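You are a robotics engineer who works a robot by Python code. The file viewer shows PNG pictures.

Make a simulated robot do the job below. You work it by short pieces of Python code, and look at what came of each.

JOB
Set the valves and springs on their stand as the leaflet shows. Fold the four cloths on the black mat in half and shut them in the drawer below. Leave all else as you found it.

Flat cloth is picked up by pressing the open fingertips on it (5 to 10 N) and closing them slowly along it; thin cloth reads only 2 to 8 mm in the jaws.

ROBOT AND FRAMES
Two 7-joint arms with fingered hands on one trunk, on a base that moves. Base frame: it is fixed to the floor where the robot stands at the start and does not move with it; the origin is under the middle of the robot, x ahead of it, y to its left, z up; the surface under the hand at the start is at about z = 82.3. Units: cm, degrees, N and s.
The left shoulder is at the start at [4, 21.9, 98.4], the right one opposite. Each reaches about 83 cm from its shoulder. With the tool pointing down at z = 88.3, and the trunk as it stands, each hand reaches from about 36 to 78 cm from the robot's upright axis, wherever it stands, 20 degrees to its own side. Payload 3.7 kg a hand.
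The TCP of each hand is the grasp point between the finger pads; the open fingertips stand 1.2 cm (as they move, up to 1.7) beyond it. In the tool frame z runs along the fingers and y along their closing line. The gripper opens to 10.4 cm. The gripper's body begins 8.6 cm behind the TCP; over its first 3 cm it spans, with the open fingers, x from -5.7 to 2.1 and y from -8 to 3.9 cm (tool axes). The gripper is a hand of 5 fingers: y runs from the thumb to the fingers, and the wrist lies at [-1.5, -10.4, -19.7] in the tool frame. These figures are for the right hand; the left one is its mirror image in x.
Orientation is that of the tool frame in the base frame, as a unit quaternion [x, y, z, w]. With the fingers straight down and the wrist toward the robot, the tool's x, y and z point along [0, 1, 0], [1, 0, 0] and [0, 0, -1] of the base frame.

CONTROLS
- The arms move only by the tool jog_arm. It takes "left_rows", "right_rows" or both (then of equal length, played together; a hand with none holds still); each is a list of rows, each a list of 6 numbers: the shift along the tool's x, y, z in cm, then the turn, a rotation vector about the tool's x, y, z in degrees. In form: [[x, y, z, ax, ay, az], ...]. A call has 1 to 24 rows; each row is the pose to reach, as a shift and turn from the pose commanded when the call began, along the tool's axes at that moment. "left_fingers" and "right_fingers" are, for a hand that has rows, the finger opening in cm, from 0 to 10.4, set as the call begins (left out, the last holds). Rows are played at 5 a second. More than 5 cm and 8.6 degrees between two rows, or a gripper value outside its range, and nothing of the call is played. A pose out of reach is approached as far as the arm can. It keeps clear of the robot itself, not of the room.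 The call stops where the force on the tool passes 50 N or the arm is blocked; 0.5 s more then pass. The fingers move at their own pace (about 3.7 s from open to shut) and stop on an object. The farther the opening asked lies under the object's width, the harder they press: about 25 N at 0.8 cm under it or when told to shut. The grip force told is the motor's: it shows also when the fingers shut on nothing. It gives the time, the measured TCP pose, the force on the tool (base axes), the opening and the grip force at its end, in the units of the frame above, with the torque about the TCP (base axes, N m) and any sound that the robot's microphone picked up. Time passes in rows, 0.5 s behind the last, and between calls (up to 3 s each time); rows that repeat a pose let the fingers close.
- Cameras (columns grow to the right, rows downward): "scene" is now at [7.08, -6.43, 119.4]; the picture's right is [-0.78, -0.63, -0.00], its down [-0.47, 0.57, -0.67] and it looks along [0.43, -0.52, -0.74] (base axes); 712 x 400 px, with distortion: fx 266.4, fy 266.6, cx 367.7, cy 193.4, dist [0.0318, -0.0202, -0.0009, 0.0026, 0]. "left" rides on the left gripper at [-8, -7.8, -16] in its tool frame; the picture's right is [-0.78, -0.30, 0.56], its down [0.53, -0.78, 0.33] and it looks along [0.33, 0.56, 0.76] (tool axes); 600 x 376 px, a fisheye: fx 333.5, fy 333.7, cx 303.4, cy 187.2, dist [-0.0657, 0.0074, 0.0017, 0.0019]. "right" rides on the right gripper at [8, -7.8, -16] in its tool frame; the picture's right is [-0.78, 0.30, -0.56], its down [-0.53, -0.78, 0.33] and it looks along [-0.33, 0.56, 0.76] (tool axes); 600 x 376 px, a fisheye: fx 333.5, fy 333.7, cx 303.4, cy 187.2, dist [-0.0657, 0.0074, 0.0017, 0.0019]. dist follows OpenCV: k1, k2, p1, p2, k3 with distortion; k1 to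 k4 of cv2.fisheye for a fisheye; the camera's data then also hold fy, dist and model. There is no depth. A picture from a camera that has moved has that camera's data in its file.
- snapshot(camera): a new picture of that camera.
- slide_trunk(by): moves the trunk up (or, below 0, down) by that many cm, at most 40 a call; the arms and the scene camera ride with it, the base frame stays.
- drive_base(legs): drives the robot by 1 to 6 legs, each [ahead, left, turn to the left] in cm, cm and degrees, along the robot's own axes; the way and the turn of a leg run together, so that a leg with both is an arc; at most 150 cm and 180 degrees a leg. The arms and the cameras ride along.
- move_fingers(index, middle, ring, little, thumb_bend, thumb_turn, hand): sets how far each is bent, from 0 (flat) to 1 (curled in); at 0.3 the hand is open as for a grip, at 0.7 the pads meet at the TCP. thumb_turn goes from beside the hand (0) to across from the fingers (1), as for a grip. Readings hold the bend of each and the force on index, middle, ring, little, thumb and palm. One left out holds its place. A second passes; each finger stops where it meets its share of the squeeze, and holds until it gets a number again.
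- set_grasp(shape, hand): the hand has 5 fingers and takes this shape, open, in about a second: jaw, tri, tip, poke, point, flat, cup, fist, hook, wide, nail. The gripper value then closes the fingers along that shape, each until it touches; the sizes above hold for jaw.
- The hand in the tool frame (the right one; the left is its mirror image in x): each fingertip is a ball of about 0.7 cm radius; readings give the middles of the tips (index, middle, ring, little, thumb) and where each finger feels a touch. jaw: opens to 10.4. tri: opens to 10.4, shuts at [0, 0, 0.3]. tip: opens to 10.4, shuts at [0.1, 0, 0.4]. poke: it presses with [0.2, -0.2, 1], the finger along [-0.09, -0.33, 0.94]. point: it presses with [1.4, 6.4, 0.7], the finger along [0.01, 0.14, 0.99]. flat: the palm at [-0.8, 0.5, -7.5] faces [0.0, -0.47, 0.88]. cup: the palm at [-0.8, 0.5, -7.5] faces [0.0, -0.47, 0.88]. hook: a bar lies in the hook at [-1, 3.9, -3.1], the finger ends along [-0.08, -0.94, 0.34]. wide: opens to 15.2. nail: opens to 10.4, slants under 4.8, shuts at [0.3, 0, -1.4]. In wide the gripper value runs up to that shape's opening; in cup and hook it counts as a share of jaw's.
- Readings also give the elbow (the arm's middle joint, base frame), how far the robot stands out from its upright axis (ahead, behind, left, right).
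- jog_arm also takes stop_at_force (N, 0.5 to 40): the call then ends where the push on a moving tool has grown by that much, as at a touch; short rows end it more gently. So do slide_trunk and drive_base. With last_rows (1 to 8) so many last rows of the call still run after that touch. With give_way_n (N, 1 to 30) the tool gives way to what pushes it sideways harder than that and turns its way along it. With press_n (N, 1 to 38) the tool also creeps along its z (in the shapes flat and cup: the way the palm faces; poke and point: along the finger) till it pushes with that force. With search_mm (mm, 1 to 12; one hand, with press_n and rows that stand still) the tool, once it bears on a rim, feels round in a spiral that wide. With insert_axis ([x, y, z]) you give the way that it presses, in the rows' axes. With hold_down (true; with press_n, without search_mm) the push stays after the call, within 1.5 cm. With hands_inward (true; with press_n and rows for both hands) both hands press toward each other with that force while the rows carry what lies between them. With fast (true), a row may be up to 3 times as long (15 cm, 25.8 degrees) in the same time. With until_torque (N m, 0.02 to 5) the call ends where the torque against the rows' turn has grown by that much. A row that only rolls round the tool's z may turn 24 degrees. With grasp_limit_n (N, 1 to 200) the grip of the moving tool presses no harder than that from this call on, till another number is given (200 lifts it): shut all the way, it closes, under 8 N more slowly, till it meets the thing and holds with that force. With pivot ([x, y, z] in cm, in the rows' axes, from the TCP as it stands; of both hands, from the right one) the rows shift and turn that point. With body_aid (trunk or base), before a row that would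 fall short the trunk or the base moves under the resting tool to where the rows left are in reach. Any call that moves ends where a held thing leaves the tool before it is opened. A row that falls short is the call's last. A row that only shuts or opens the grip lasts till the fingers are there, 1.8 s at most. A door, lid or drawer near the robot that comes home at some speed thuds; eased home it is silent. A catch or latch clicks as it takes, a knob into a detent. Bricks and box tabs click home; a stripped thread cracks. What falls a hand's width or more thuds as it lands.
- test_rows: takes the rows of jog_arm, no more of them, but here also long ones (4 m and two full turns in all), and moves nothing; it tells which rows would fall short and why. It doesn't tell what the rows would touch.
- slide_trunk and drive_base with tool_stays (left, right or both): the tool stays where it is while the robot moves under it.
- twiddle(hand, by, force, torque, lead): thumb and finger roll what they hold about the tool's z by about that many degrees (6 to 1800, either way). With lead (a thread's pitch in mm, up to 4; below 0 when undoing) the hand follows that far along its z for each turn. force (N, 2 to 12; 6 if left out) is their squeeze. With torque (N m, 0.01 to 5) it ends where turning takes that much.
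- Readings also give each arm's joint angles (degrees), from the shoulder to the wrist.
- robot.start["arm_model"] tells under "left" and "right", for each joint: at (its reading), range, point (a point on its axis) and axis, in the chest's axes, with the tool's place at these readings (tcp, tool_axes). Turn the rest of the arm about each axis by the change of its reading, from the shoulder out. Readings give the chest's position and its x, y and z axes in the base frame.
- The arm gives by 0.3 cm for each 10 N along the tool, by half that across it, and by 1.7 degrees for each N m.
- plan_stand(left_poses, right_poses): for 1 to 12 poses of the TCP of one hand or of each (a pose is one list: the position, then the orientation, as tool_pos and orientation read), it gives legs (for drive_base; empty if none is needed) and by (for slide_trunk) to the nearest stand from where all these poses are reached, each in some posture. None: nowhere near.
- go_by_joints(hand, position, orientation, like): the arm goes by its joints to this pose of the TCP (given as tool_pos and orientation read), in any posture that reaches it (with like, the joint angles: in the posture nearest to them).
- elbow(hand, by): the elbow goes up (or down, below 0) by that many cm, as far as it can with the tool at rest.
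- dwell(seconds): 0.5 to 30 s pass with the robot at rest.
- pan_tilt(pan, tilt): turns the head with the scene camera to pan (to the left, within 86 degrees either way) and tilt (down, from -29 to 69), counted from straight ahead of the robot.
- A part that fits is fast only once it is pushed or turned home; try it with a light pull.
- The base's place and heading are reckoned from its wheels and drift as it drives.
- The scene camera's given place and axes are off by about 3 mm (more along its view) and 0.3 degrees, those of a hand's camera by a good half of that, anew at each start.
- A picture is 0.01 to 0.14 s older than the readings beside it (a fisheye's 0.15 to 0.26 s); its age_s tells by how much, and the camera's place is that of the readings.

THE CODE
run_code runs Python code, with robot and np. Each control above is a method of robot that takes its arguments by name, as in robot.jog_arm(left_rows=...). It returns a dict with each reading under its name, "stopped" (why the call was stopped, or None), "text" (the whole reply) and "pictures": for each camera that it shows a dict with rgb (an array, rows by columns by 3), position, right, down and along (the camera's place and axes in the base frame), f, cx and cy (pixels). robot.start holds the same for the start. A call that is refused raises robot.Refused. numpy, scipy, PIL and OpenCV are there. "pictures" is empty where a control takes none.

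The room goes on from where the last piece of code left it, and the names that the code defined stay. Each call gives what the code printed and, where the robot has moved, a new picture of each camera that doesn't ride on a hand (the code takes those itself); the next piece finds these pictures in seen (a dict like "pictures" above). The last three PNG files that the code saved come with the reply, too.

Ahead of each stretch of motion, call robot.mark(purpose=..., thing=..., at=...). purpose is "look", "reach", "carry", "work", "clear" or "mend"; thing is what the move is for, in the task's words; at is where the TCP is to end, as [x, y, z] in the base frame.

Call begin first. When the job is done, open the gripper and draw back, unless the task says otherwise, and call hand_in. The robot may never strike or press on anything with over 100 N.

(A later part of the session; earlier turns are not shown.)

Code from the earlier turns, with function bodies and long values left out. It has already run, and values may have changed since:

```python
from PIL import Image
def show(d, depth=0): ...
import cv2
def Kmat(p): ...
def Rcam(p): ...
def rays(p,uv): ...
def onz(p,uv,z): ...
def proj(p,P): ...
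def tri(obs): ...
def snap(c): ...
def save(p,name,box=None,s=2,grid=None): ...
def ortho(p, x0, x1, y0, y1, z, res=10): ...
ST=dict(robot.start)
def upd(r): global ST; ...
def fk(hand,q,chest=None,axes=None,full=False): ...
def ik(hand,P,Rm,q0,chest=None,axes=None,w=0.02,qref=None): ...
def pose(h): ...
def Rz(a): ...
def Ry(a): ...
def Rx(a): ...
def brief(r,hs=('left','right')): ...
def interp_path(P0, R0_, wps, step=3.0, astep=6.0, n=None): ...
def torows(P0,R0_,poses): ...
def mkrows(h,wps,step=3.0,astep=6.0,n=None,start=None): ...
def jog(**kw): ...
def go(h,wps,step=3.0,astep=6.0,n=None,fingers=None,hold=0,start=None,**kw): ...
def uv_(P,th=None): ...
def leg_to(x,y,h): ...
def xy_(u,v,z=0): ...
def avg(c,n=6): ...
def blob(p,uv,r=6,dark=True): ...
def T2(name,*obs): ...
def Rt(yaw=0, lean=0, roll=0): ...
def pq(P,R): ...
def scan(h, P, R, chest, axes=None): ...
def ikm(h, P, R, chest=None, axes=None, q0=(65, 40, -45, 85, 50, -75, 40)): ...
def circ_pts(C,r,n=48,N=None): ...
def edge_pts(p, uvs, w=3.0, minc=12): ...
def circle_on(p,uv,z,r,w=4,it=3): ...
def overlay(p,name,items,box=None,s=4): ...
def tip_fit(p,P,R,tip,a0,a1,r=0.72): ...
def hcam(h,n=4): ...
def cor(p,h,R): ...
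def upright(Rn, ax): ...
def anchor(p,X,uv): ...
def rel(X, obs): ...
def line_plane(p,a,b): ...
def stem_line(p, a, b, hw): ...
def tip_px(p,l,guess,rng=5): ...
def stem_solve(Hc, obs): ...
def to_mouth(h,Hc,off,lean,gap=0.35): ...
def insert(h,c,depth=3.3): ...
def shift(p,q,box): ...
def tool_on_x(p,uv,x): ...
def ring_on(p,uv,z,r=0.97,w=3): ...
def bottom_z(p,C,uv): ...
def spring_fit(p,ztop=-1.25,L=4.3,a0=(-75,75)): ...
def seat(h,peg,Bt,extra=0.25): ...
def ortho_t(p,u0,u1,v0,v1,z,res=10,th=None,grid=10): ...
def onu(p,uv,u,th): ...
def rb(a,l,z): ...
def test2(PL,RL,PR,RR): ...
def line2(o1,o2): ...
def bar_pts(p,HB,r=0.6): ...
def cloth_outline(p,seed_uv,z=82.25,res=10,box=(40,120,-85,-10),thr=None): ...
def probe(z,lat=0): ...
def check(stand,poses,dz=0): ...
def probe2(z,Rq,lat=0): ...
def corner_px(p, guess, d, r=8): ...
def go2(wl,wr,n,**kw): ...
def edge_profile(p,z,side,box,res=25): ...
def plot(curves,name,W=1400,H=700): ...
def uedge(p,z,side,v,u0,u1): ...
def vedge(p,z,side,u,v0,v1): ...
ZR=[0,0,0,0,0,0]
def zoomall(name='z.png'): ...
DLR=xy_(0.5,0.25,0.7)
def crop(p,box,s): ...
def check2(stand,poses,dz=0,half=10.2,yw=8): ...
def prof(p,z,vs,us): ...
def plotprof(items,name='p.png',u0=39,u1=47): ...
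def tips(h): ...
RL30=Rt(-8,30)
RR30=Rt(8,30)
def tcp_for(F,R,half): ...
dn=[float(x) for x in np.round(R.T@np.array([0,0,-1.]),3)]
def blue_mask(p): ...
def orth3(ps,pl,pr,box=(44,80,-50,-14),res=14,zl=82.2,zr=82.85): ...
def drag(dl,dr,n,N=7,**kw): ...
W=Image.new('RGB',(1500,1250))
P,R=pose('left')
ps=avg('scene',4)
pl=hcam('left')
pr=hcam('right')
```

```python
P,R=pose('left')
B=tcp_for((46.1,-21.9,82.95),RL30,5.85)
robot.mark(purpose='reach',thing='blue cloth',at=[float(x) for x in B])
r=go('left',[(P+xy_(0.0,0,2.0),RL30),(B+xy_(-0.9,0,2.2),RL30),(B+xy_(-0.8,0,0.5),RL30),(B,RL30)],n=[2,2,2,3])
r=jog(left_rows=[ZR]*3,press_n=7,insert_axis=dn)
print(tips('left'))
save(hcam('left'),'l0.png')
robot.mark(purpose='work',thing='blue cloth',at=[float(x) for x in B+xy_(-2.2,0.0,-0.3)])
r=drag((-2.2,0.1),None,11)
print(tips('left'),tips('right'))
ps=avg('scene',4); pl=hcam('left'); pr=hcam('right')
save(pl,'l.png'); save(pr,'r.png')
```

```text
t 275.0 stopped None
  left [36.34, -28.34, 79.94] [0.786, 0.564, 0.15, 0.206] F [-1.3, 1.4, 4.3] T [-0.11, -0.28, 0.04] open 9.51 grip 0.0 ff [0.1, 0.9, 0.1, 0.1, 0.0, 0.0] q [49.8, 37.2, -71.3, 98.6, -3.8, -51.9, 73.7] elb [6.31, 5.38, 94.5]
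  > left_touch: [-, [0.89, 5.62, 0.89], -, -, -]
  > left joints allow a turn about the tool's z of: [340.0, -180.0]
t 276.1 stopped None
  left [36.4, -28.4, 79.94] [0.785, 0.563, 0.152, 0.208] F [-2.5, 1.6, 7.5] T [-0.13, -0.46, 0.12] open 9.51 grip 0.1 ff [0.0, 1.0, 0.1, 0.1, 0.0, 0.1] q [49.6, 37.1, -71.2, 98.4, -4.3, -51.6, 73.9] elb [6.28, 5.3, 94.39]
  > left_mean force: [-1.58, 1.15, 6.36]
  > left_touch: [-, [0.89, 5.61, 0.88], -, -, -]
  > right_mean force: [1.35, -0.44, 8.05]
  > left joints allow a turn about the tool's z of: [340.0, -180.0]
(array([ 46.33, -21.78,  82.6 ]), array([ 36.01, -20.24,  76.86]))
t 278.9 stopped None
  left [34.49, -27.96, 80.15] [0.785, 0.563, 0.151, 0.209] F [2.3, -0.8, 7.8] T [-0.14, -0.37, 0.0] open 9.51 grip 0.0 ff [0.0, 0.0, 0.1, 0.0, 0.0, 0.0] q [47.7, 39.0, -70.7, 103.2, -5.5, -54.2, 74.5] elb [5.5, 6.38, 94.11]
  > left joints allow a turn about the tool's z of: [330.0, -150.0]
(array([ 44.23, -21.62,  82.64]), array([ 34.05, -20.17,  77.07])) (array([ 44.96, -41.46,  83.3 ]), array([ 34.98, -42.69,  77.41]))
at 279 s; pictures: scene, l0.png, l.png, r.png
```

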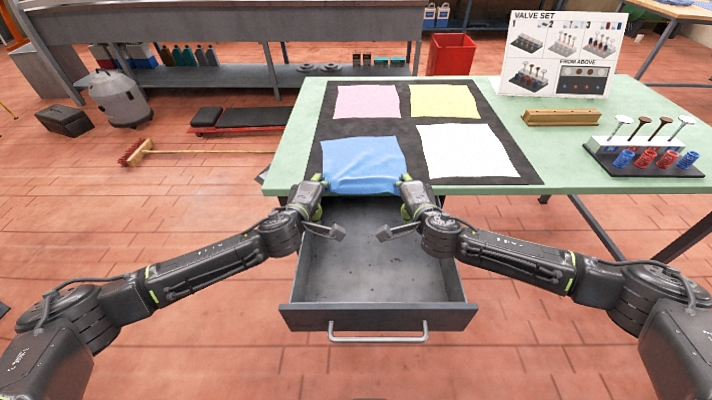

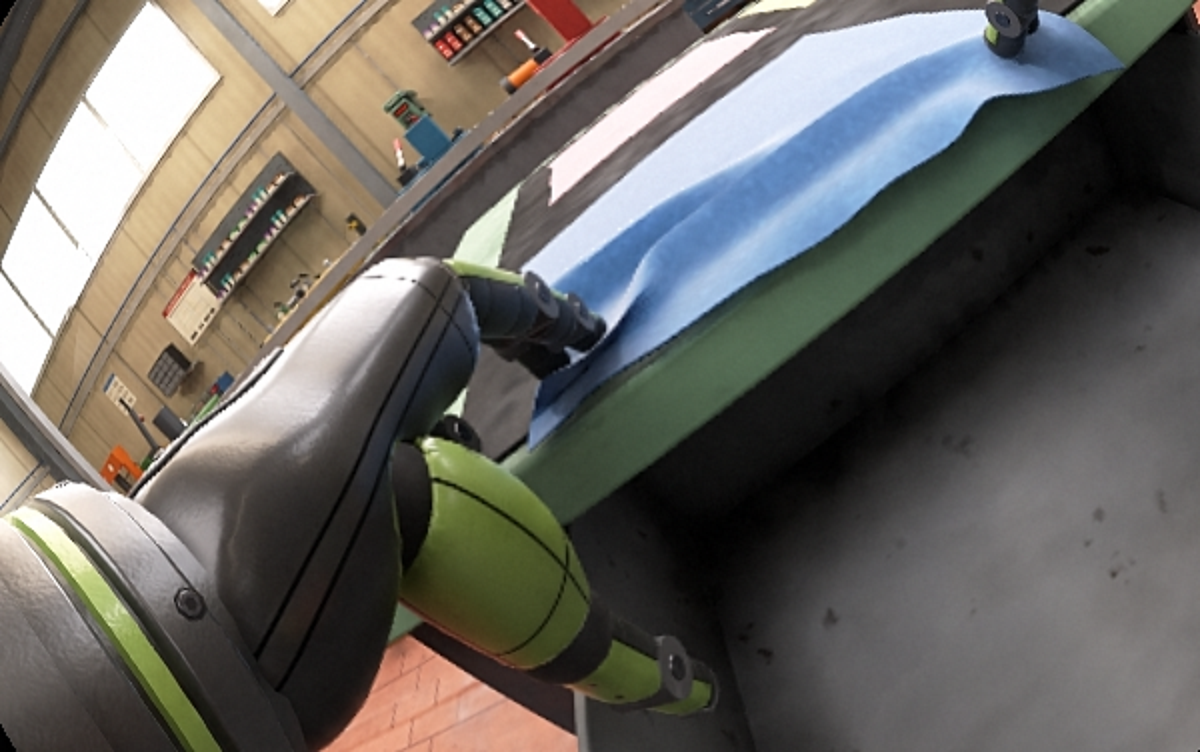

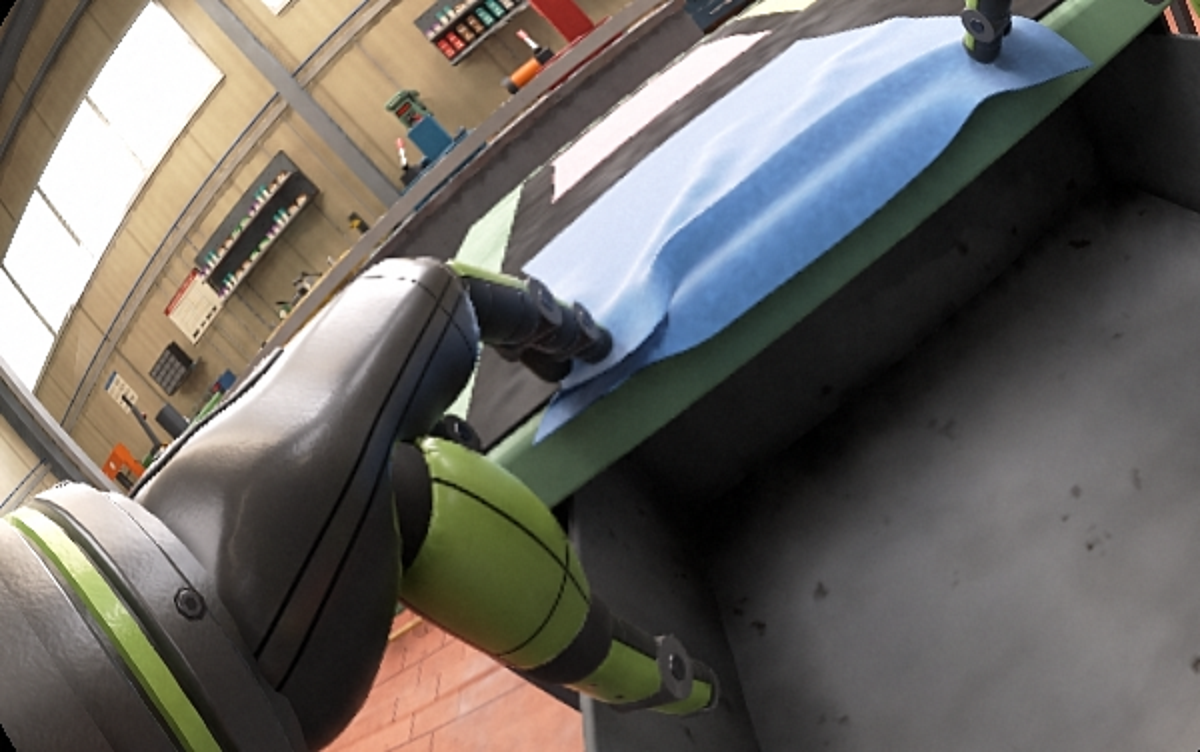

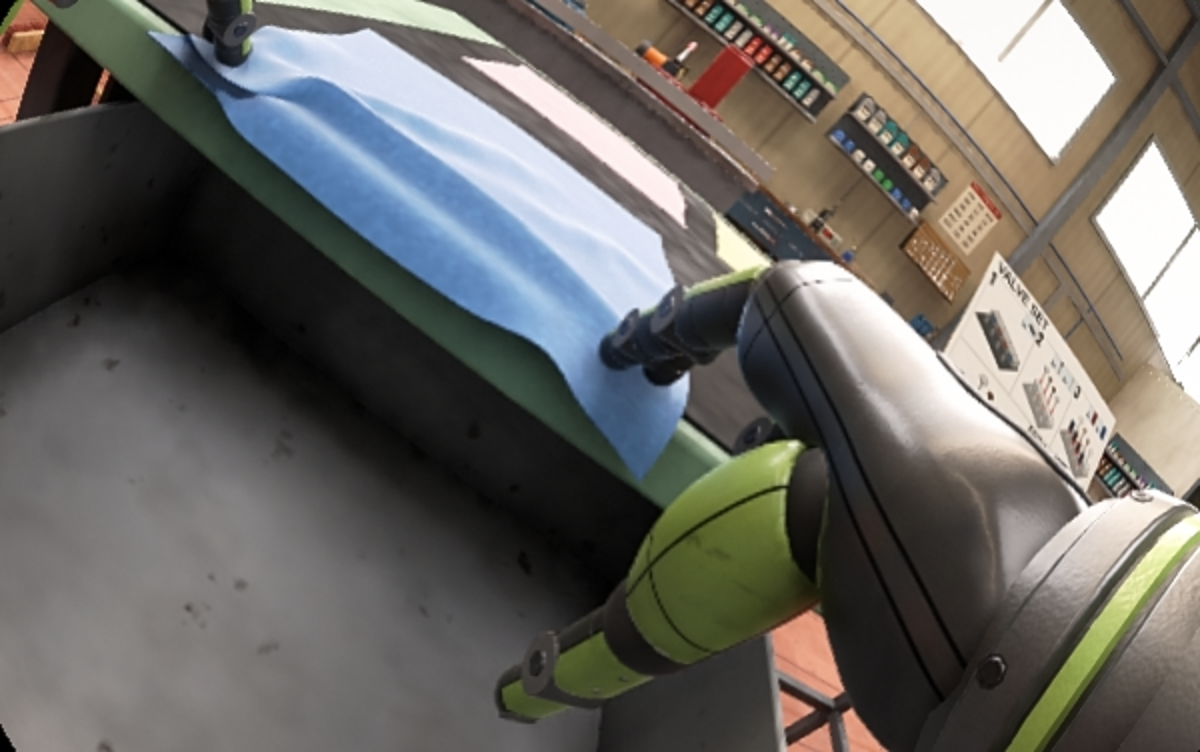

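```python
RL45=Rt(-8,45); RR45=Rt(8,45)
FACE={'left':43.55,'right':44.3}; DZ={'left':0.0,'right':0.7}
def tcp_thumb(h,du,z,v,s,R):
    T=xy_(FACE[h]+du,v,z+DZ[h])-R@np.array([0,-s/2,0.28])
    return T
VL,VR=-21.9,-41.1
A_l=tcp_thumb('left',-1.35,78.3,VL+0.1,8.5,RL45); A_r=tcp_thumb('right',-1.35,78.3,VR-0.1,8.5,RR45)
print(uv_(A_l),uv_(A_r))
robot.mark(purpose='reach',thing='blue cloth',at=[float(x) for x in A_l])
PL,_=pose('left'); PR,_=pose('right')
r=go2([(PL+xy_(0.2,0,1.2),RL30),(A_l+xy_(-1.6,0,-0.2),RL45),(A_l,RL45)],[(PR+xy_(0.2,0,1.2),RR30),(A_r+xy_(-1.6,0,-0.2),RR45),(A_r,RR45)],[1,4,3],left_fingers=7.05,right_fingers=7.05)
print(tips('left'),tips('right'))
ps=avg('scene',4); pl=hcam('left'); pr=hcam('right')
save(pl,'l.png'); save(pr,'r.png')
```

```text
[ 44.98 -22.19  81.5 ] [ 45.73 -40.81  82.2 ]
t 281.9 stopped None
  left [39.84, -30.15, 80.75] [0.754, 0.542, 0.218, 0.302] F [0.1, 0.0, -0.3] T [0.0, -0.02, 0.01] open 7.14 grip 0.1 ff [0.0, 0.0, 0.0, 0.0, 0.0, 0.0] q [43.0, 31.6, -65.7, 90.1, -29.5, -43.4, 85.8] elb [4.88, 3.01, 91.19]
  right [37.19, -48.81, 81.18] [0.672, 0.641, 0.255, 0.268] F [-0.8, -0.3, -1.1] T [0.04, -0.18, 0.04] open 7.14 grip 0.1 ff [0.0, 0.0, 0.0, 0.1, 0.0, 0.1] q [51.9, 28.7, -77.0, 86.9, -27.3, -48.0, 92.5] elb [-5.5, -68.81, 93.69]
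  > left joints allow a turn about the tool's z of: [320.0, -170.0]
  > right joints allow a turn about the tool's z of: [160.0, -330.0]
(array([ 48.18, -22.47,  83.35]), array([ 41.95, -21.61,  77.61])) (array([ 49.08, -40.52,  83.75]), array([ 42.88, -41.35,  77.98]))
at 282 s; pictures: scene, l.png, r.png
```

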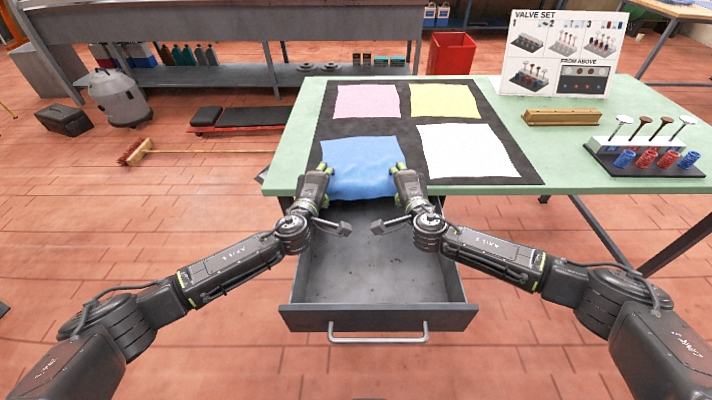

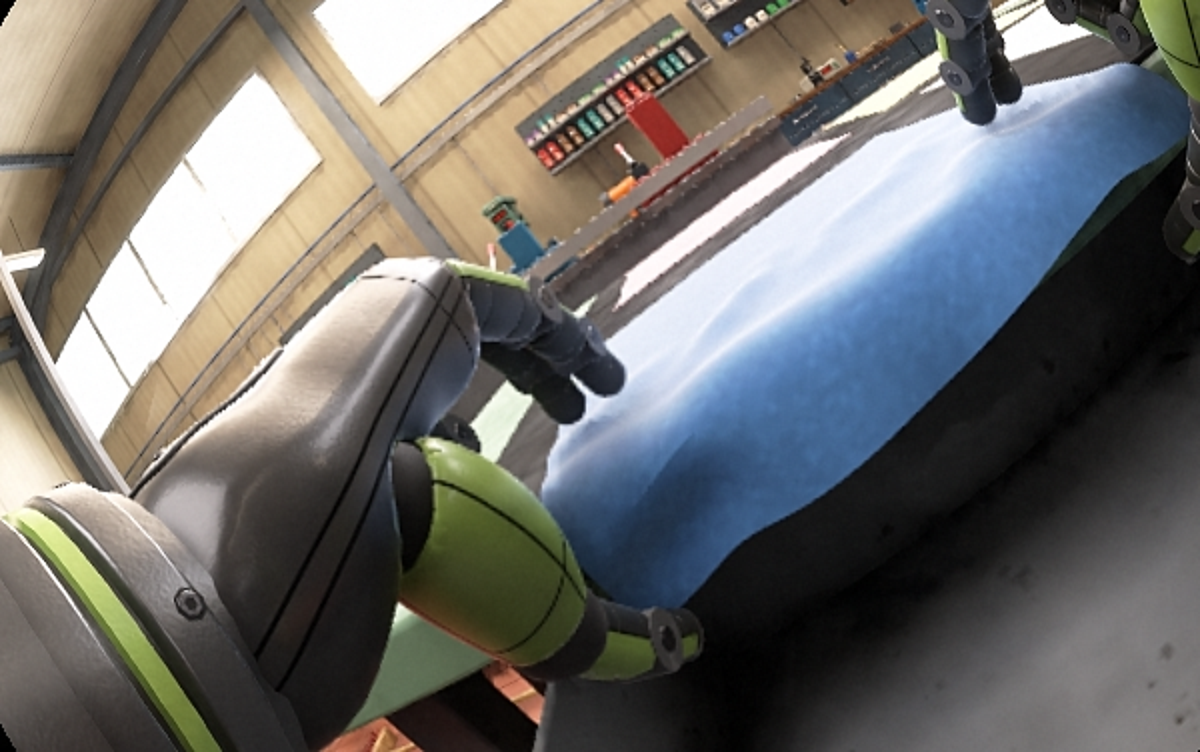

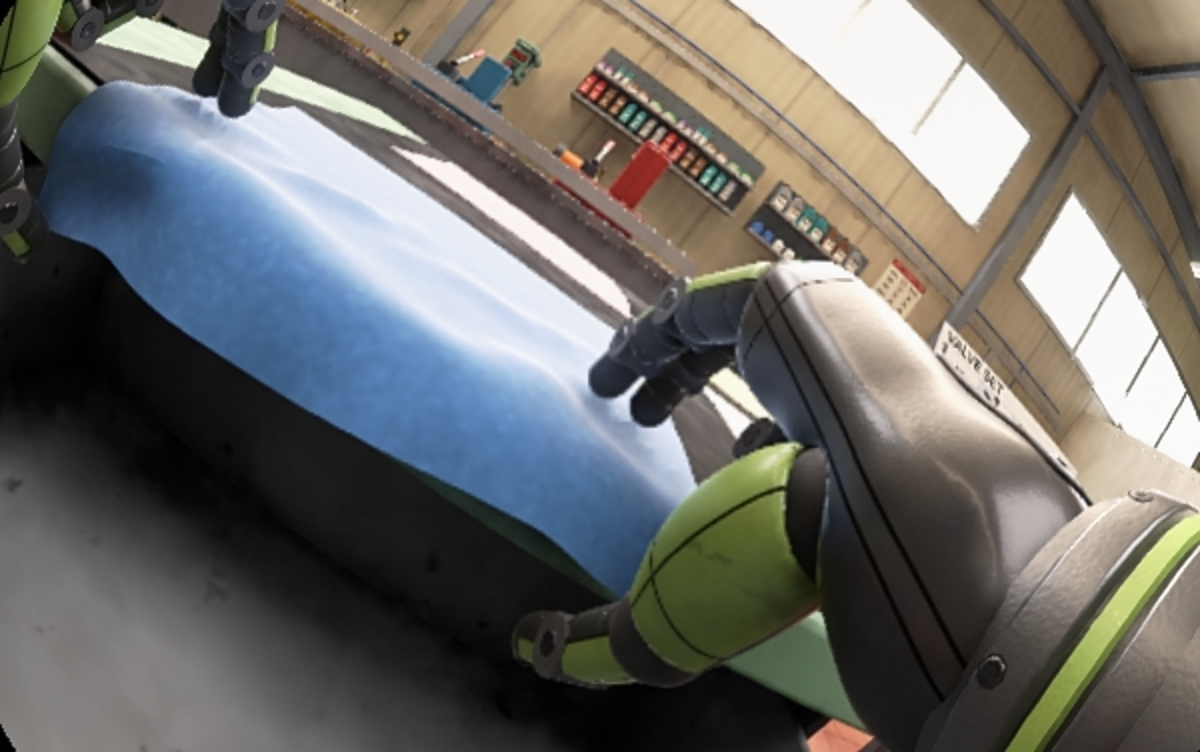

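```python
ps=avg('scene',6); pl=hcam('left',6); pr=hcam('right',6)
save(pl,'l.png',box=(240,180,440,360),s=6,grid=10); save(pr,'r.png',box=(0,20,150,170),s=7,grid=10)
# left/right frame offset from the right camera's view of the left tips and vice versa
PLh,RLh=pose('left'); PRh,RRh=pose('right')
for nm,cam,P,R,T in(('L tips in R',pr,PLh,RLh,ST['left_fingertips']),('R tips in L',pl,PRh,RRh,ST['right_fingertips'])):
    print(nm,[np.round(proj(cam,P+R@np.array(T[i]))[0],1) for i in(0,1,4)])
W=Image.new('RGB',(1500,1000)); W.paste(crop(pl,(450,0,600,150),5),(0,0)); W.paste(crop(pr,(230,200,380,350),5),(750,0)); W.save('z.png')
```

```text
L tips in R [array([106.6,  57.2]), array([94. , 46.4]), array([  2.7, 125. ])]
R tips in L [array([481.5,  47.9]), array([495.1,  38.9]), array([581.7, 109.3])]
at 282 s; pictures: l.png, r.png, z.png
```

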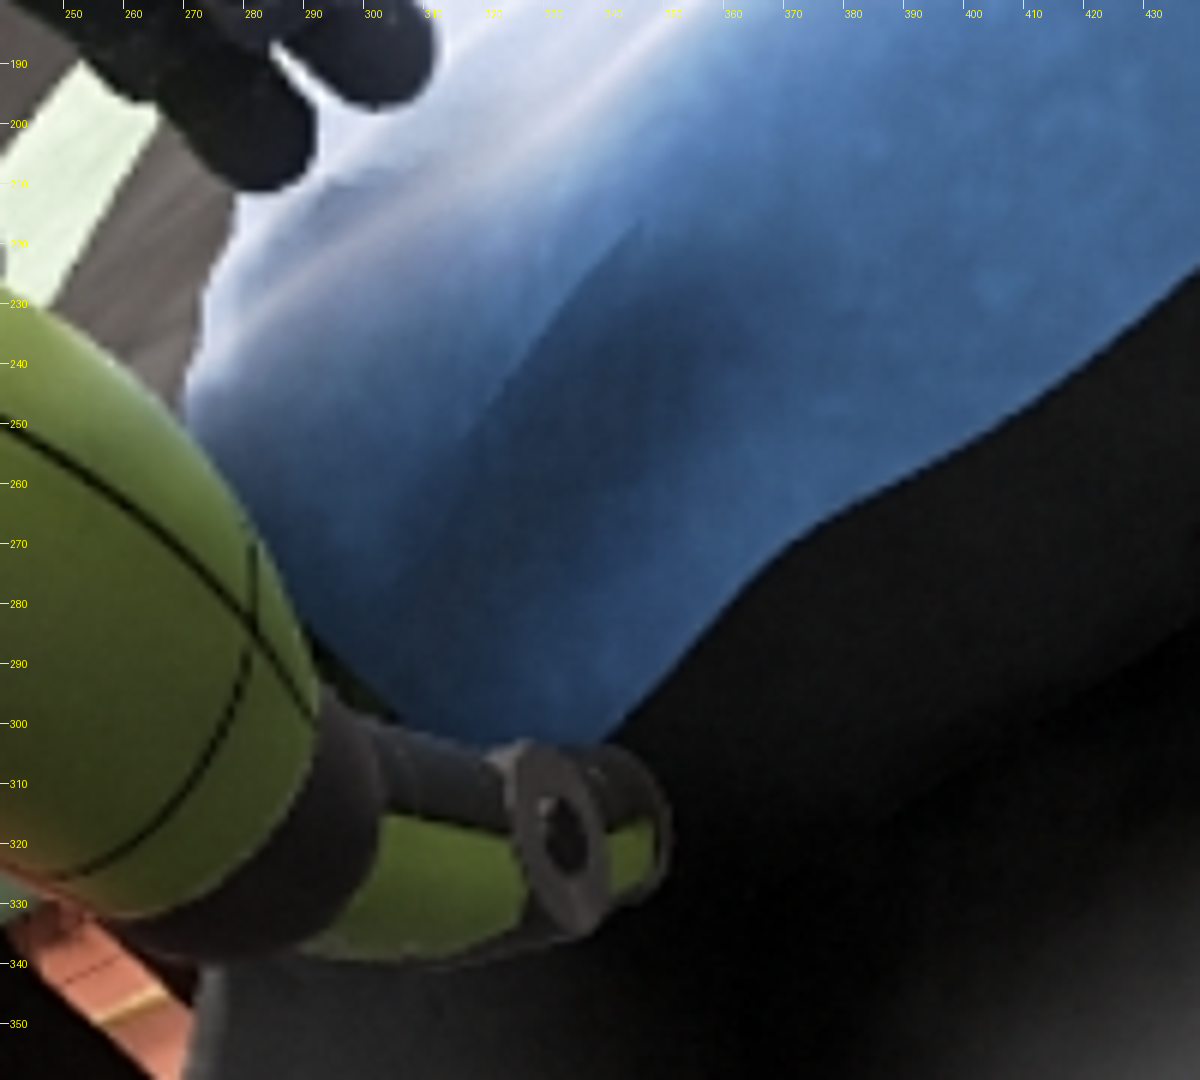

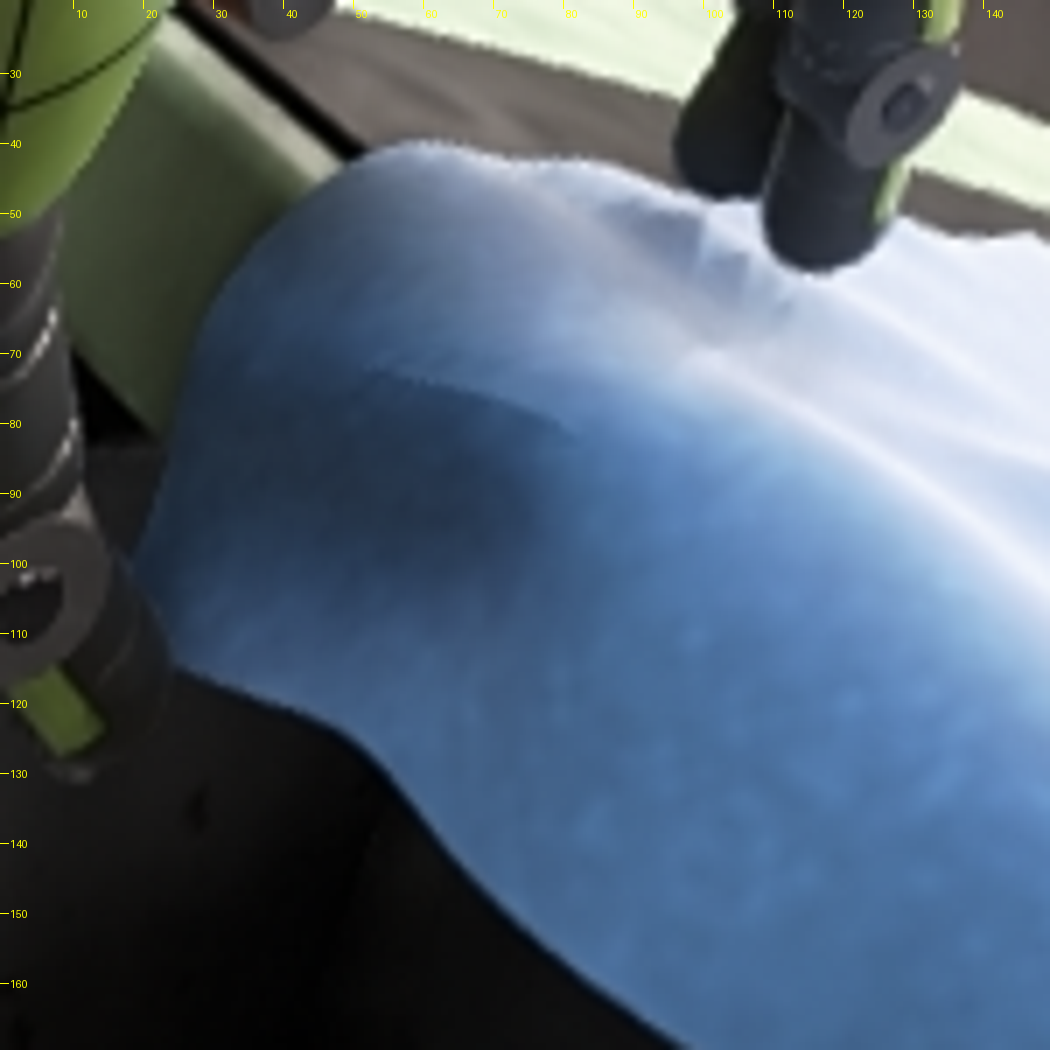

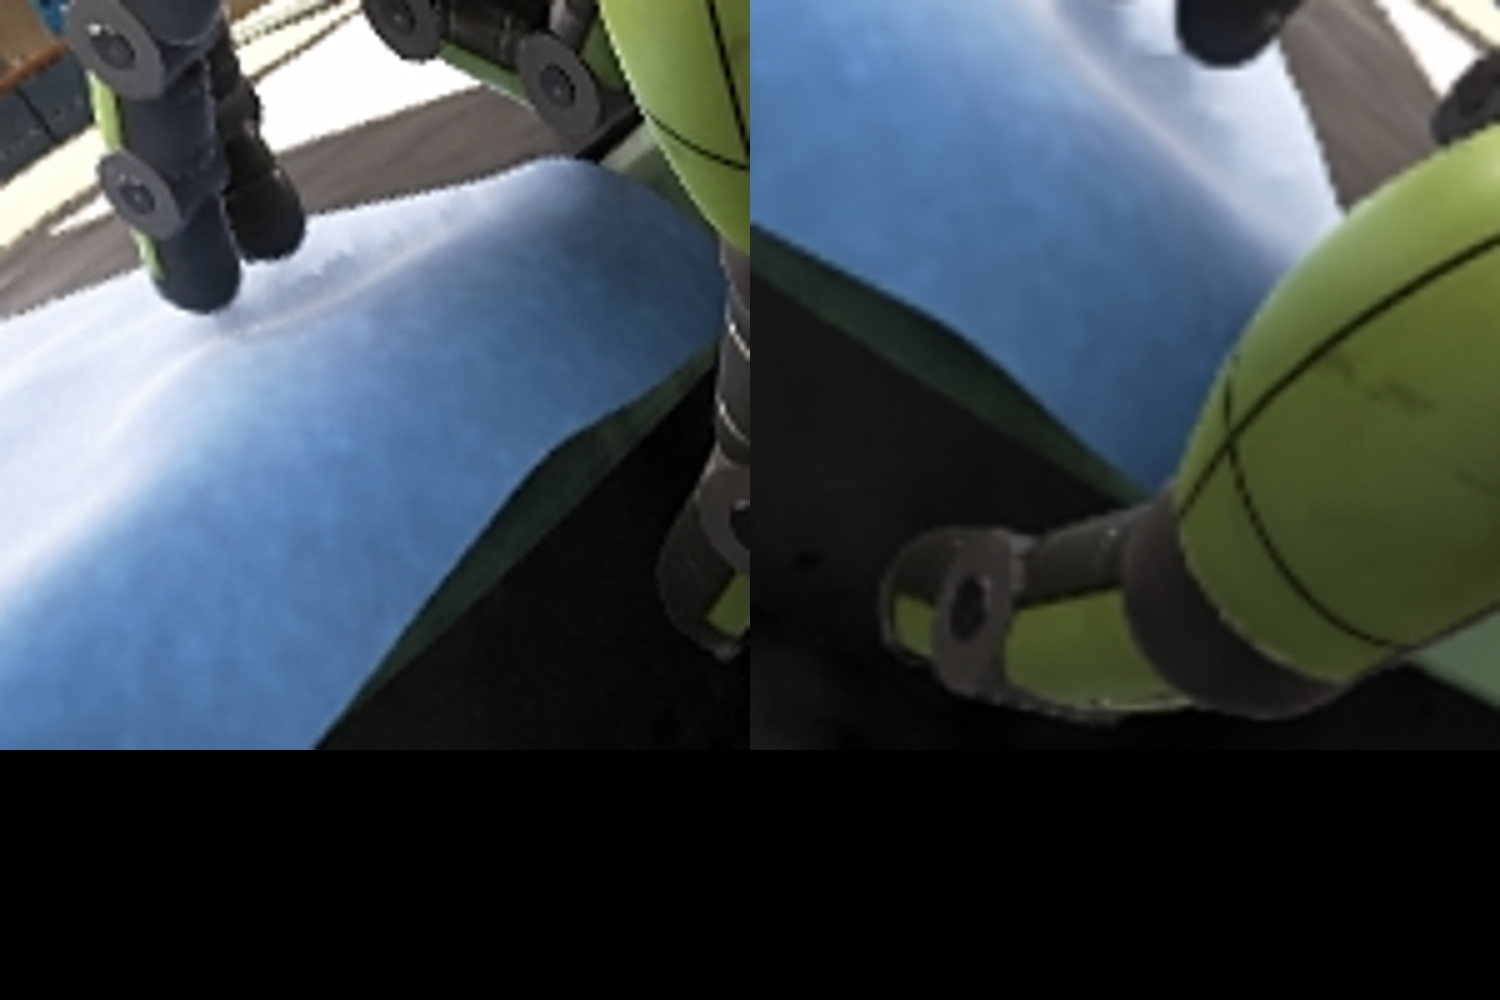

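```python
B=tcp_for((45.4,-22.2,82.95),RL45,4.25)
robot.mark(purpose='mend',thing='blue cloth',at=[float(x) for x in B+xy_(2.6,0,-0.3)])
r=go2([(B+xy_(0.6,0,1.0),RL45),(B,RL45)],[(A_r+[0,0,-0.3],RR45),(A_r,RR45)],[2,2])
dn45=[0.0,-0.707,0.707]
r=jog(left_rows=[ZR]*3,press_n=6,insert_axis=dn45)
print(tips('left'))
r=drag((2.8,0.0),None,13,N=6)
print(tips('left'),tips('right'))
ps=avg('scene',4); pl=hcam('left'); pr=hcam('right')
save(pl,'l.png'); save(pr,'r.png')
```

```text
t 283.0 stopped None
  left [37.34, -29.27, 80.19] [0.754, 0.536, 0.222, 0.308] F [0.2, 0.1, -0.2] T [-0.02, -0.01, -0.01] open 7.14 grip 0.0 ff [0.1, 0.0, 0.0, 0.1, 0.1, 0.1] q [39.9, 34.5, -66.4, 95.1, -33.3, -45.3, 88.3] elb [3.6, 4.62, 90.8]
  right [37.17, -48.75, 82.21] [0.671, 0.635, 0.261, 0.28] F [-1.0, -0.7, -1.4] T [0.06, -0.23, 0.08] open 7.14 grip 0.0 ff [0.0, 0.1, 0.0, 0.0, 0.0, 0.0] q [51.8, 28.7, -76.5, 87.9, -28.8, -49.3, 92.6] elb [-5.59, -68.81, 93.7]
  > left joints allow a turn about the tool's z of: [320.0, -160.0]
  > right joints allow a turn about the tool's z of: [160.0, -330.0]
t 284.1 stopped None
  left [37.29, -29.29, 79.83] [0.752, 0.534, 0.226, 0.313] F [-0.8, 1.0, 4.5] T [-0.09, -0.15, -0.05] open 7.2 grip 0.2 ff [0.0, 0.3, 0.0, 0.0, 0.0, 0.0] q [38.9, 34.0, -65.9, 94.2, -35.7, -44.6, 89.7] elb [3.3, 4.5, 90.41]
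  > left_mean force: [-0.65, 0.47, 2.83]
  > left_touch: [-, [0.92, 3.9, 0.87], -, -, -]
  > right_mean force: [-1.08, -0.67, -1.31]
  > left joints allow a turn about the tool's z of: [320.0, -160.0]
(array([ 45.44, -22.24,  82.75]), array([ 39.32, -21.26,  76.53]))
t 287.2 stopped None
  left [39.93, -29.93, 79.97] [0.752, 0.533, 0.226, 0.316] F [-3.5, 0.6, 5.8] T [-0.1, -0.26, -0.05] open 7.08 grip 0.1 ff [0.1, 0.0, 0.0, 0.1, 0.1, 0.0] q [41.1, 31.2, -64.8, 87.8, -35.6, -40.5, 90.1] elb [4.29, 2.89, 90.51]
  > left joints allow a turn about the tool's z of: [320.0, -180.0]
(array([ 48.02, -22.29,  82.64]), array([ 42.05, -21.39,  76.65])) (array([ 48.95, -40.49,  84.9 ]), array([ 42.91, -41.27,  78.96]))
at 287 s; pictures: scene, l.png, r.png
```

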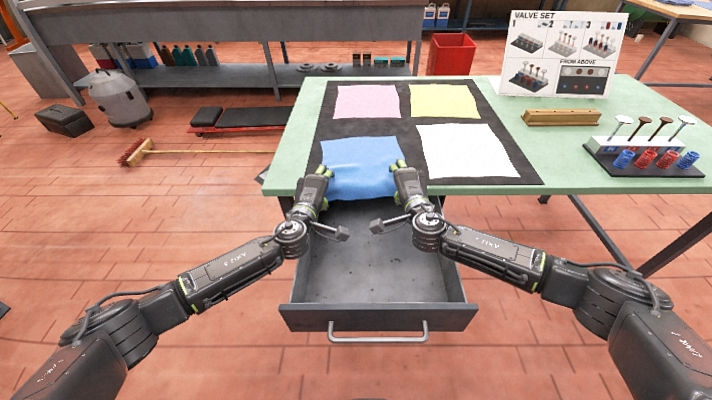

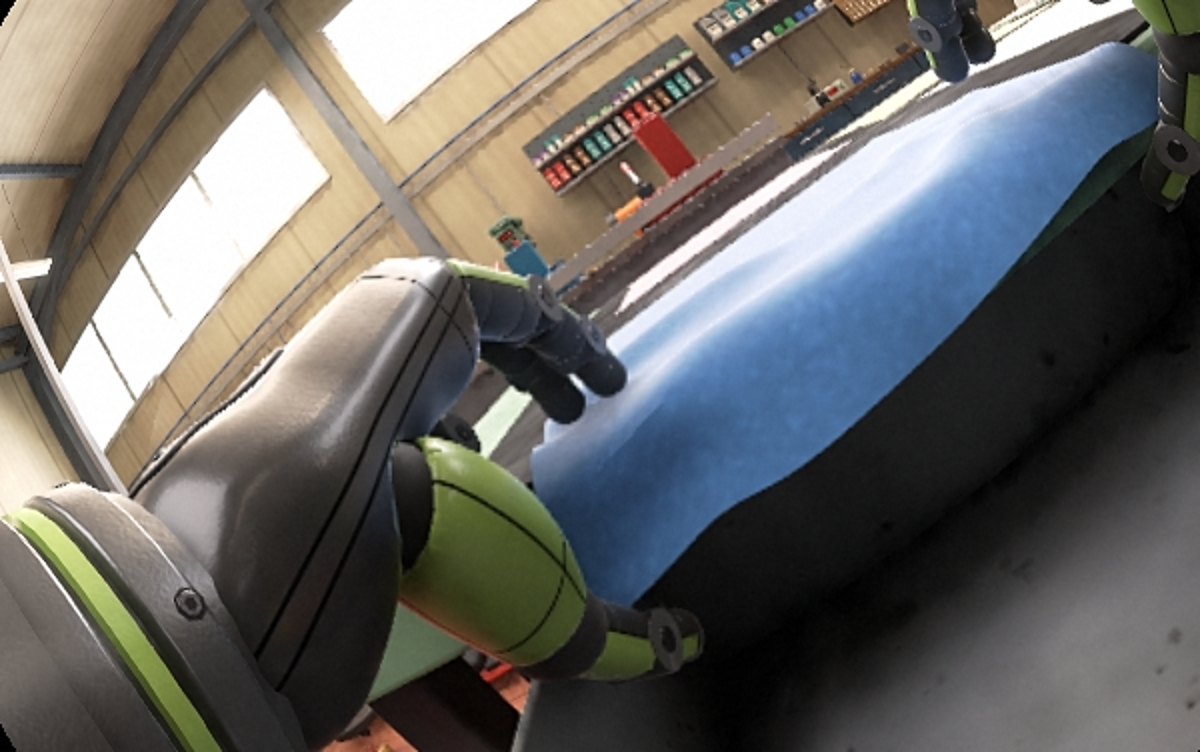

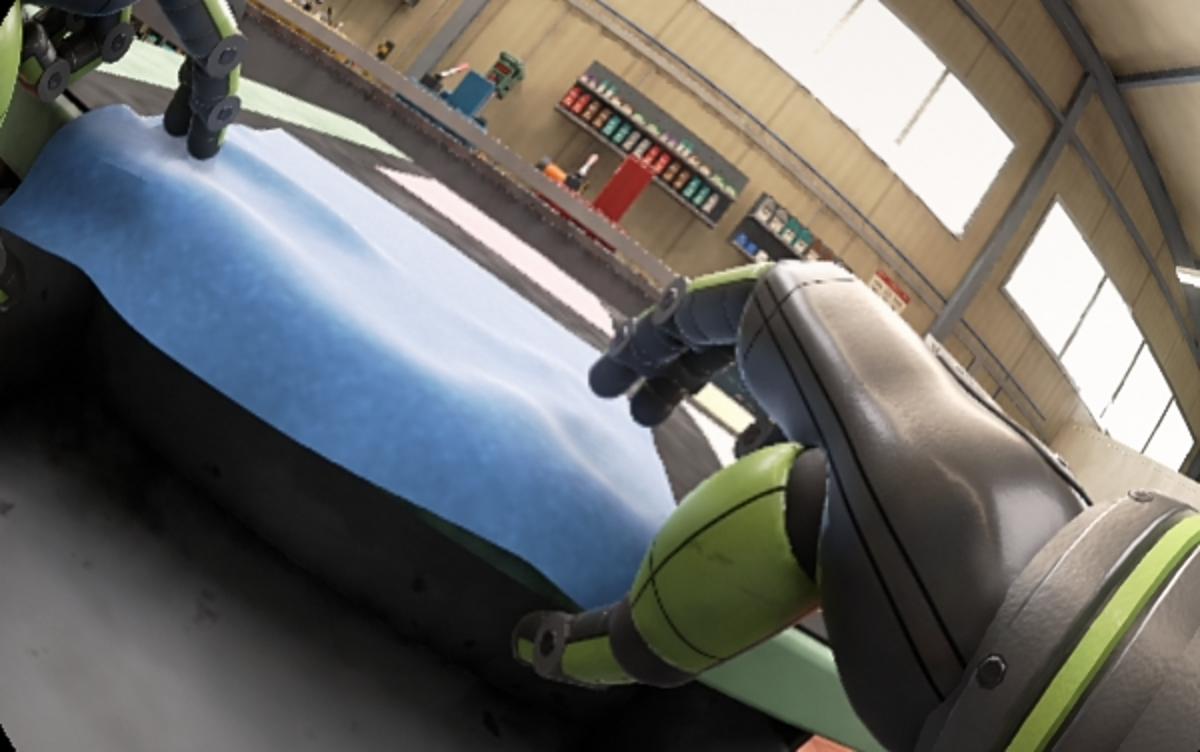

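```python
pl=hcam('left',6); pr=hcam('right',6)
PLh,RLh=pose('left'); PRh,RRh=pose('right')
from scipy.optimize import least_squares
TL=ST['left_fingertips']; TR=ST['right_fingertips']
obsR=[np.array([101.7,71.0]),np.array([89.0,60.5])]; obsL=[np.array([475.5,32.0]),np.array([489.5,23.5])]
def f(d):
    e=[]
    for i in(0,1):
        e+=list(proj(pr,PLh+RLh@np.array(TL[i])+d)[0]-obsR[i]); e+=list(proj(pl,PRh+RRh@np.array(TR[i])-d)[0]-obsL[i])
    return e
s=least_squares(f,DLR); print(uv_(s.x),np.round(s.fun,1)); DL2=s.x
pr2=dict(pr); pr2['position']=pr['position']-DL2
def bmask(p):
    a=cv2.GaussianBlur(p['rgb'].astype(np.float32),(0,0),0.8); return (a[...,2]-a[...,0]>14)&(a[...,2]>45)
def lowedge(p,xs,y0,y1):
    m=bmask(p); out=[]
    for x in xs:
        ys=np.where(m[y0:y1,x])[0]
        if len(ys): out.append((x,y0+ys.max()+0.5))
    return np.array(out,float)
EL=lowedge(pl,range(318,572,1),60,305); ER=lowedge(pr,range(0,290,1),100,308)
oL=np.array(pl['position']); oR=np.array(pr2['position']); dL=rays(pl,EL); dR=rays(pr2,ER)
def edge3d():
  for i in range(0,len(EL),12):
    n=np.cross(oR-oL,dL[i]); n/=np.linalg.norm(n); e=dR@n
    js=np.where(np.sign(e[:-1])!=np.sign(e[1:]))[0]
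    print(EL[i],[np.round(uv_(tri([(pl,EL[i]),(pr2,ER[j])])[0]),1) for j in js][:4])
edge3d()
for a,b in [((360,257),(41,134)),((403,233),(67,165))]:
    X,e=tri([(pl,np.array(a,float)),(pr2,np.array(b,float))]); print(np.round(uv_(X),2),e)
save(pl,'l.png',box=(240,150,460,360),s=5,grid=10); save(pr,'r.png',box=(0,40,170,200),s=6,grid=10)
```

```text
[ 0.72 -0.08  0.62] [-0.4  1.6  1.1  1.1 -1.   1.3  1.1  1.1]
[318.  300.5] [array([ 40.1, -22.1,  79.1]), array([ 40.3, -22.1,  79.1]), array([ 40.5, -22. ,  79. ]), array([ 42.6, -21.1,  77.9])]
[330.  288.5] [array([ 40.8, -22.7,  79. ]), array([ 41. , -22.6,  78.9]), array([ 41.2, -22.6,  78.9]), array([ 41.4, -22.5,  78.7])]
[342.  275.5] [array([ 37.8, -24.4,  80.7]), array([ 37.9, -24.4,  80.6]), array([ 38.1, -24.4,  80.5]), array([ 38.2, -24.3,  80.5])]
[354.  263.5] [array([ 38.4, -24.9,  80.6]), array([ 38.5, -24.9,  80.5]), array([ 38.6, -24.9,  80.5]), array([ 38.8, -24.9,  80.4])]
[366.  253.5] [array([ 42. , -24.9,  79.1])]
[378.  247.5] [array([ 41.8, -25.6,  79.1])]
[390.  240.5] [array([ 41.5, -26.3,  79.1])]
[402.  232.5] [array([ 41.4, -27. ,  79.2])]
[414.  223.5] [array([ 41.5, -27.7,  79.1])]
[426.  213.5] [array([ 41.2, -28.4,  79.3]), array([ 41.3, -28.4,  79.3]), array([ 41.4, -28.4,  79.2])]
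[438.  202.5] [array([ 41.1, -29.2,  79.5])]
[450.  192.5] [array([ 41.5, -30. ,  79.3]), array([ 41.7, -30. ,  79.2]), array([ 41.8, -30. ,  79.2])]
[462.  180.5] [array([ 41.1, -30.7,  79.6]), array([ 41.2, -30.8,  79.5]), array([ 41.3, -30.8,  79.5])]
[474.  169.5] [array([ 41.4, -31.6,  79.6]), array([ 41.5, -31.6,  79.5]), array([ 41.6, -31.7,  79.5])]
[486.  156.5] [array([ 40.8, -32.3,  80. ]), array([ 40.9, -32.3,  79.9]), array([ 41. , -32.4,  79.9])]
[498.  143.5] [array([ 40.5, -33.1,  80.2])]
[510.  129.5] [array([ 40.2, -33.9,  80.4])]
[522.  115.5] [array([ 40.2, -34.8,  80.6]), array([ 40.3, -34.9,  80.6]), array([ 40.3, -34.9,  80.5]), array([ 40.4, -35. ,  80.5])]
[534.  100.5] [array([ 40.3, -36. ,  80.7])]
[546.   84.5] [array([ 39.6, -36.8,  81.2]), array([ 39.7, -36.8,  81.1]), array([ 39.8, -36.9,  81.1]), array([ 40., -37.,  81.])]
[558.   72.5] [array([ 40.9, -38.9,  80.8])]
[570.   66.5] [array([ 41.1, -40.3,  80.5])]
[ 41.95 -24.58  79.13] [array([-0.4, -0.4]), array([-0.2,  0.5])]
[ 42.39 -27.    78.64] [array([0.4, 0.3]), array([ 0.2, -0.4])]
at 287 s; pictures: l.png, r.png
```

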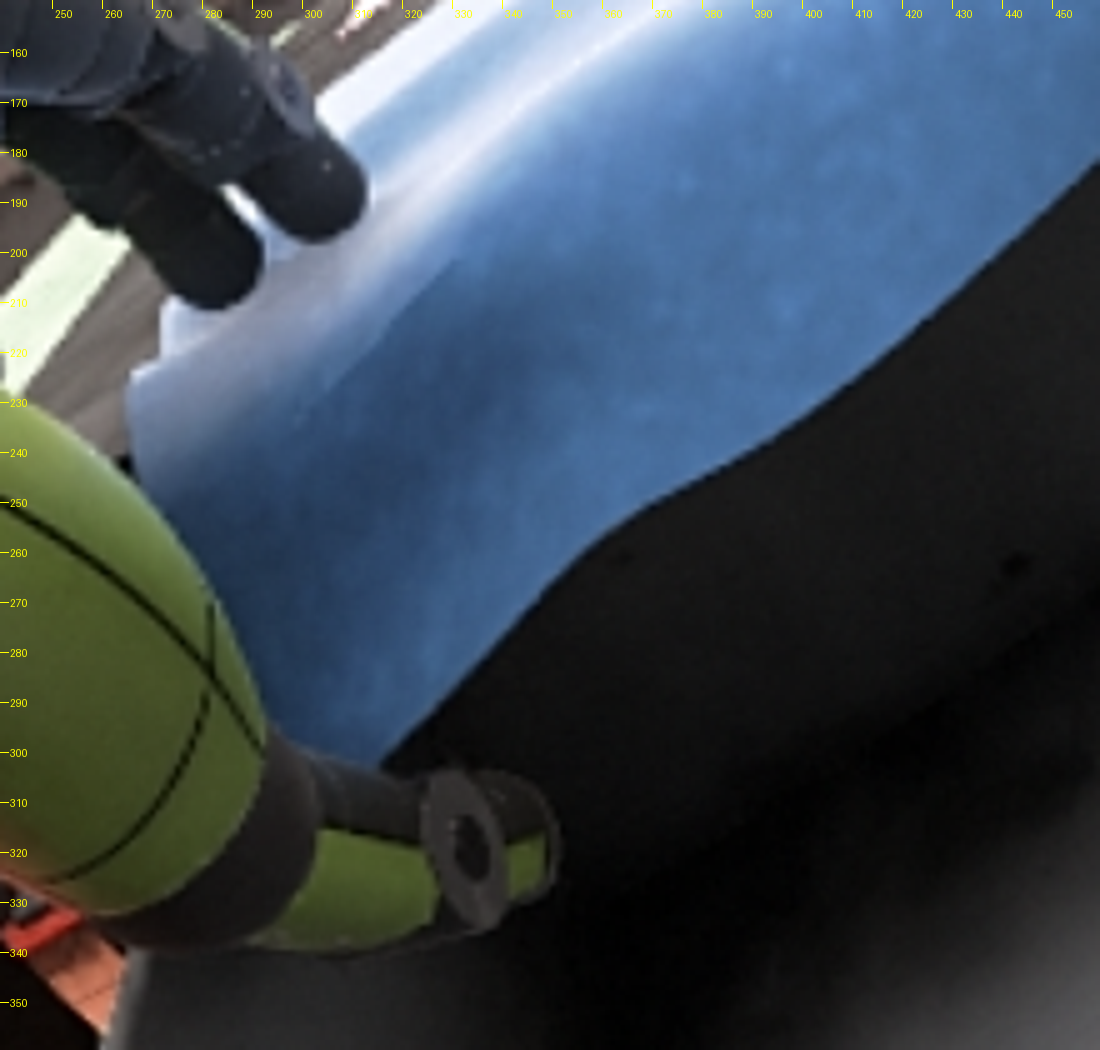

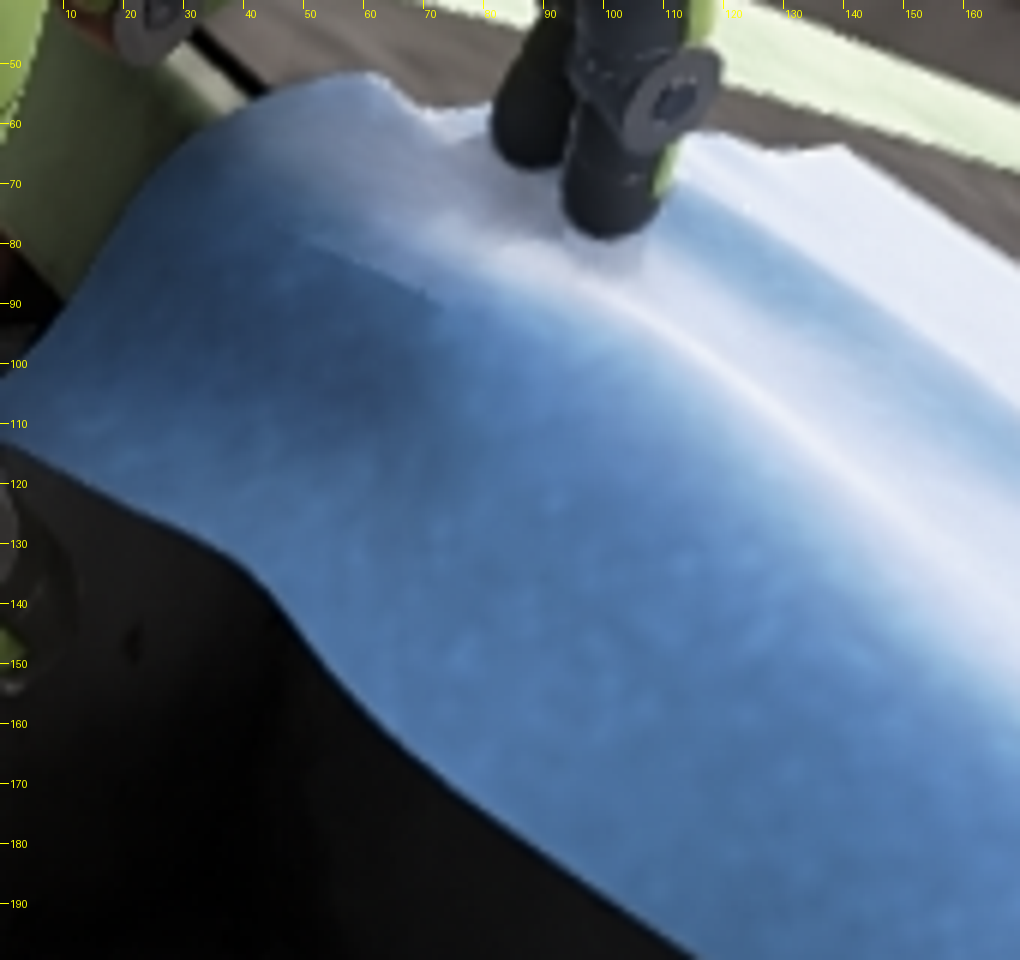

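```python
robot.mark(purpose='reach',thing='blue cloth',at=[float(x) for x in xy_(42.8,-22,82.1)])
A_l=tcp_thumb('left',-1.2,78.7,VL+0.1,8.5,RL45)
r=go('left',[(A_l+[0,0,0.3],RL45)],n=[4])
print(tips('left'),uv_(A_l),uv_(pose('left')[0]))
save(hcam('left'),'l0.png')
B_l=tcp_thumb('left',-1.25,80.4,VL+0.1,4.45,RL45); B_r=tcp_thumb('right',-1.25,80.4,VR-0.1,4.45,RR45)
r=go2([(B_l,RL45)],[(B_r,RR45)],[7],left_fingers=3.0,right_fingers=3.0)
print(tips('left'),tips('right'))
pl=hcam('left'); pr=hcam('right')
save(pl,'l.png'); save(pr,'r.png')
```

```text
t 288.5 stopped None
  left [40.27, -30.23, 81.77] [0.754, 0.539, 0.218, 0.306] F [0.4, 0.4, -0.2] T [-0.01, 0.0, -0.05] open 7.23 grip 0.1 ff [0.1, 0.0, 0.0, 0.1, 0.1, 0.0] q [43.9, 31.8, -65.3, 90.3, -28.1, -43.0, 84.9] elb [5.29, 3.0, 91.61]
  > left joints allow a turn about the tool's z of: [320.0, -170.0]
(array([ 48.5 , -22.57,  84.38]), array([ 42.34, -21.64,  78.53])) [ 45.13 -22.19  81.9 ] [ 45.26 -22.07  81.77]
t 290.3 stopped None
  left [38.74, -29.91, 82.17] [0.752, 0.537, 0.222, 0.311] F [0.2, -0.1, -0.3] T [-0.01, -0.02, 0.0] open 3.06 grip 0.0 ff [0.1, 0.0, 0.0, 0.0, 0.1, 0.0] q [41.9, 33.3, -64.7, 94.3, -29.8, -44.9, 85.0] elb [4.5, 3.89, 91.19]
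  right [35.85, -48.7, 82.92] [0.669, 0.637, 0.266, 0.276] F [-0.8, -0.7, -1.2] T [0.06, -0.2, 0.09] open 2.88 grip 0.1 ff [0.0, 0.1, 0.0, 0.1, 0.0, 0.1] q [51.1, 30.8, -76.1, 92.1, -28.0, -50.5, 91.7] elb [-6.31, -69.72, 93.82]
  > left joints allow a turn about the tool's z of: [320.0, -170.0]
  > right joints allow a turn about the tool's z of: [160.0, -330.0]
(array([ 45.5 , -22.29,  83.47]), array([ 42.28, -21.84,  80.4 ])) (array([ 46.17, -40.82,  84.16]), array([ 43.01, -41.23,  81.28]))
at 290 s; pictures: scene, l0.png, l.png, r.png
```

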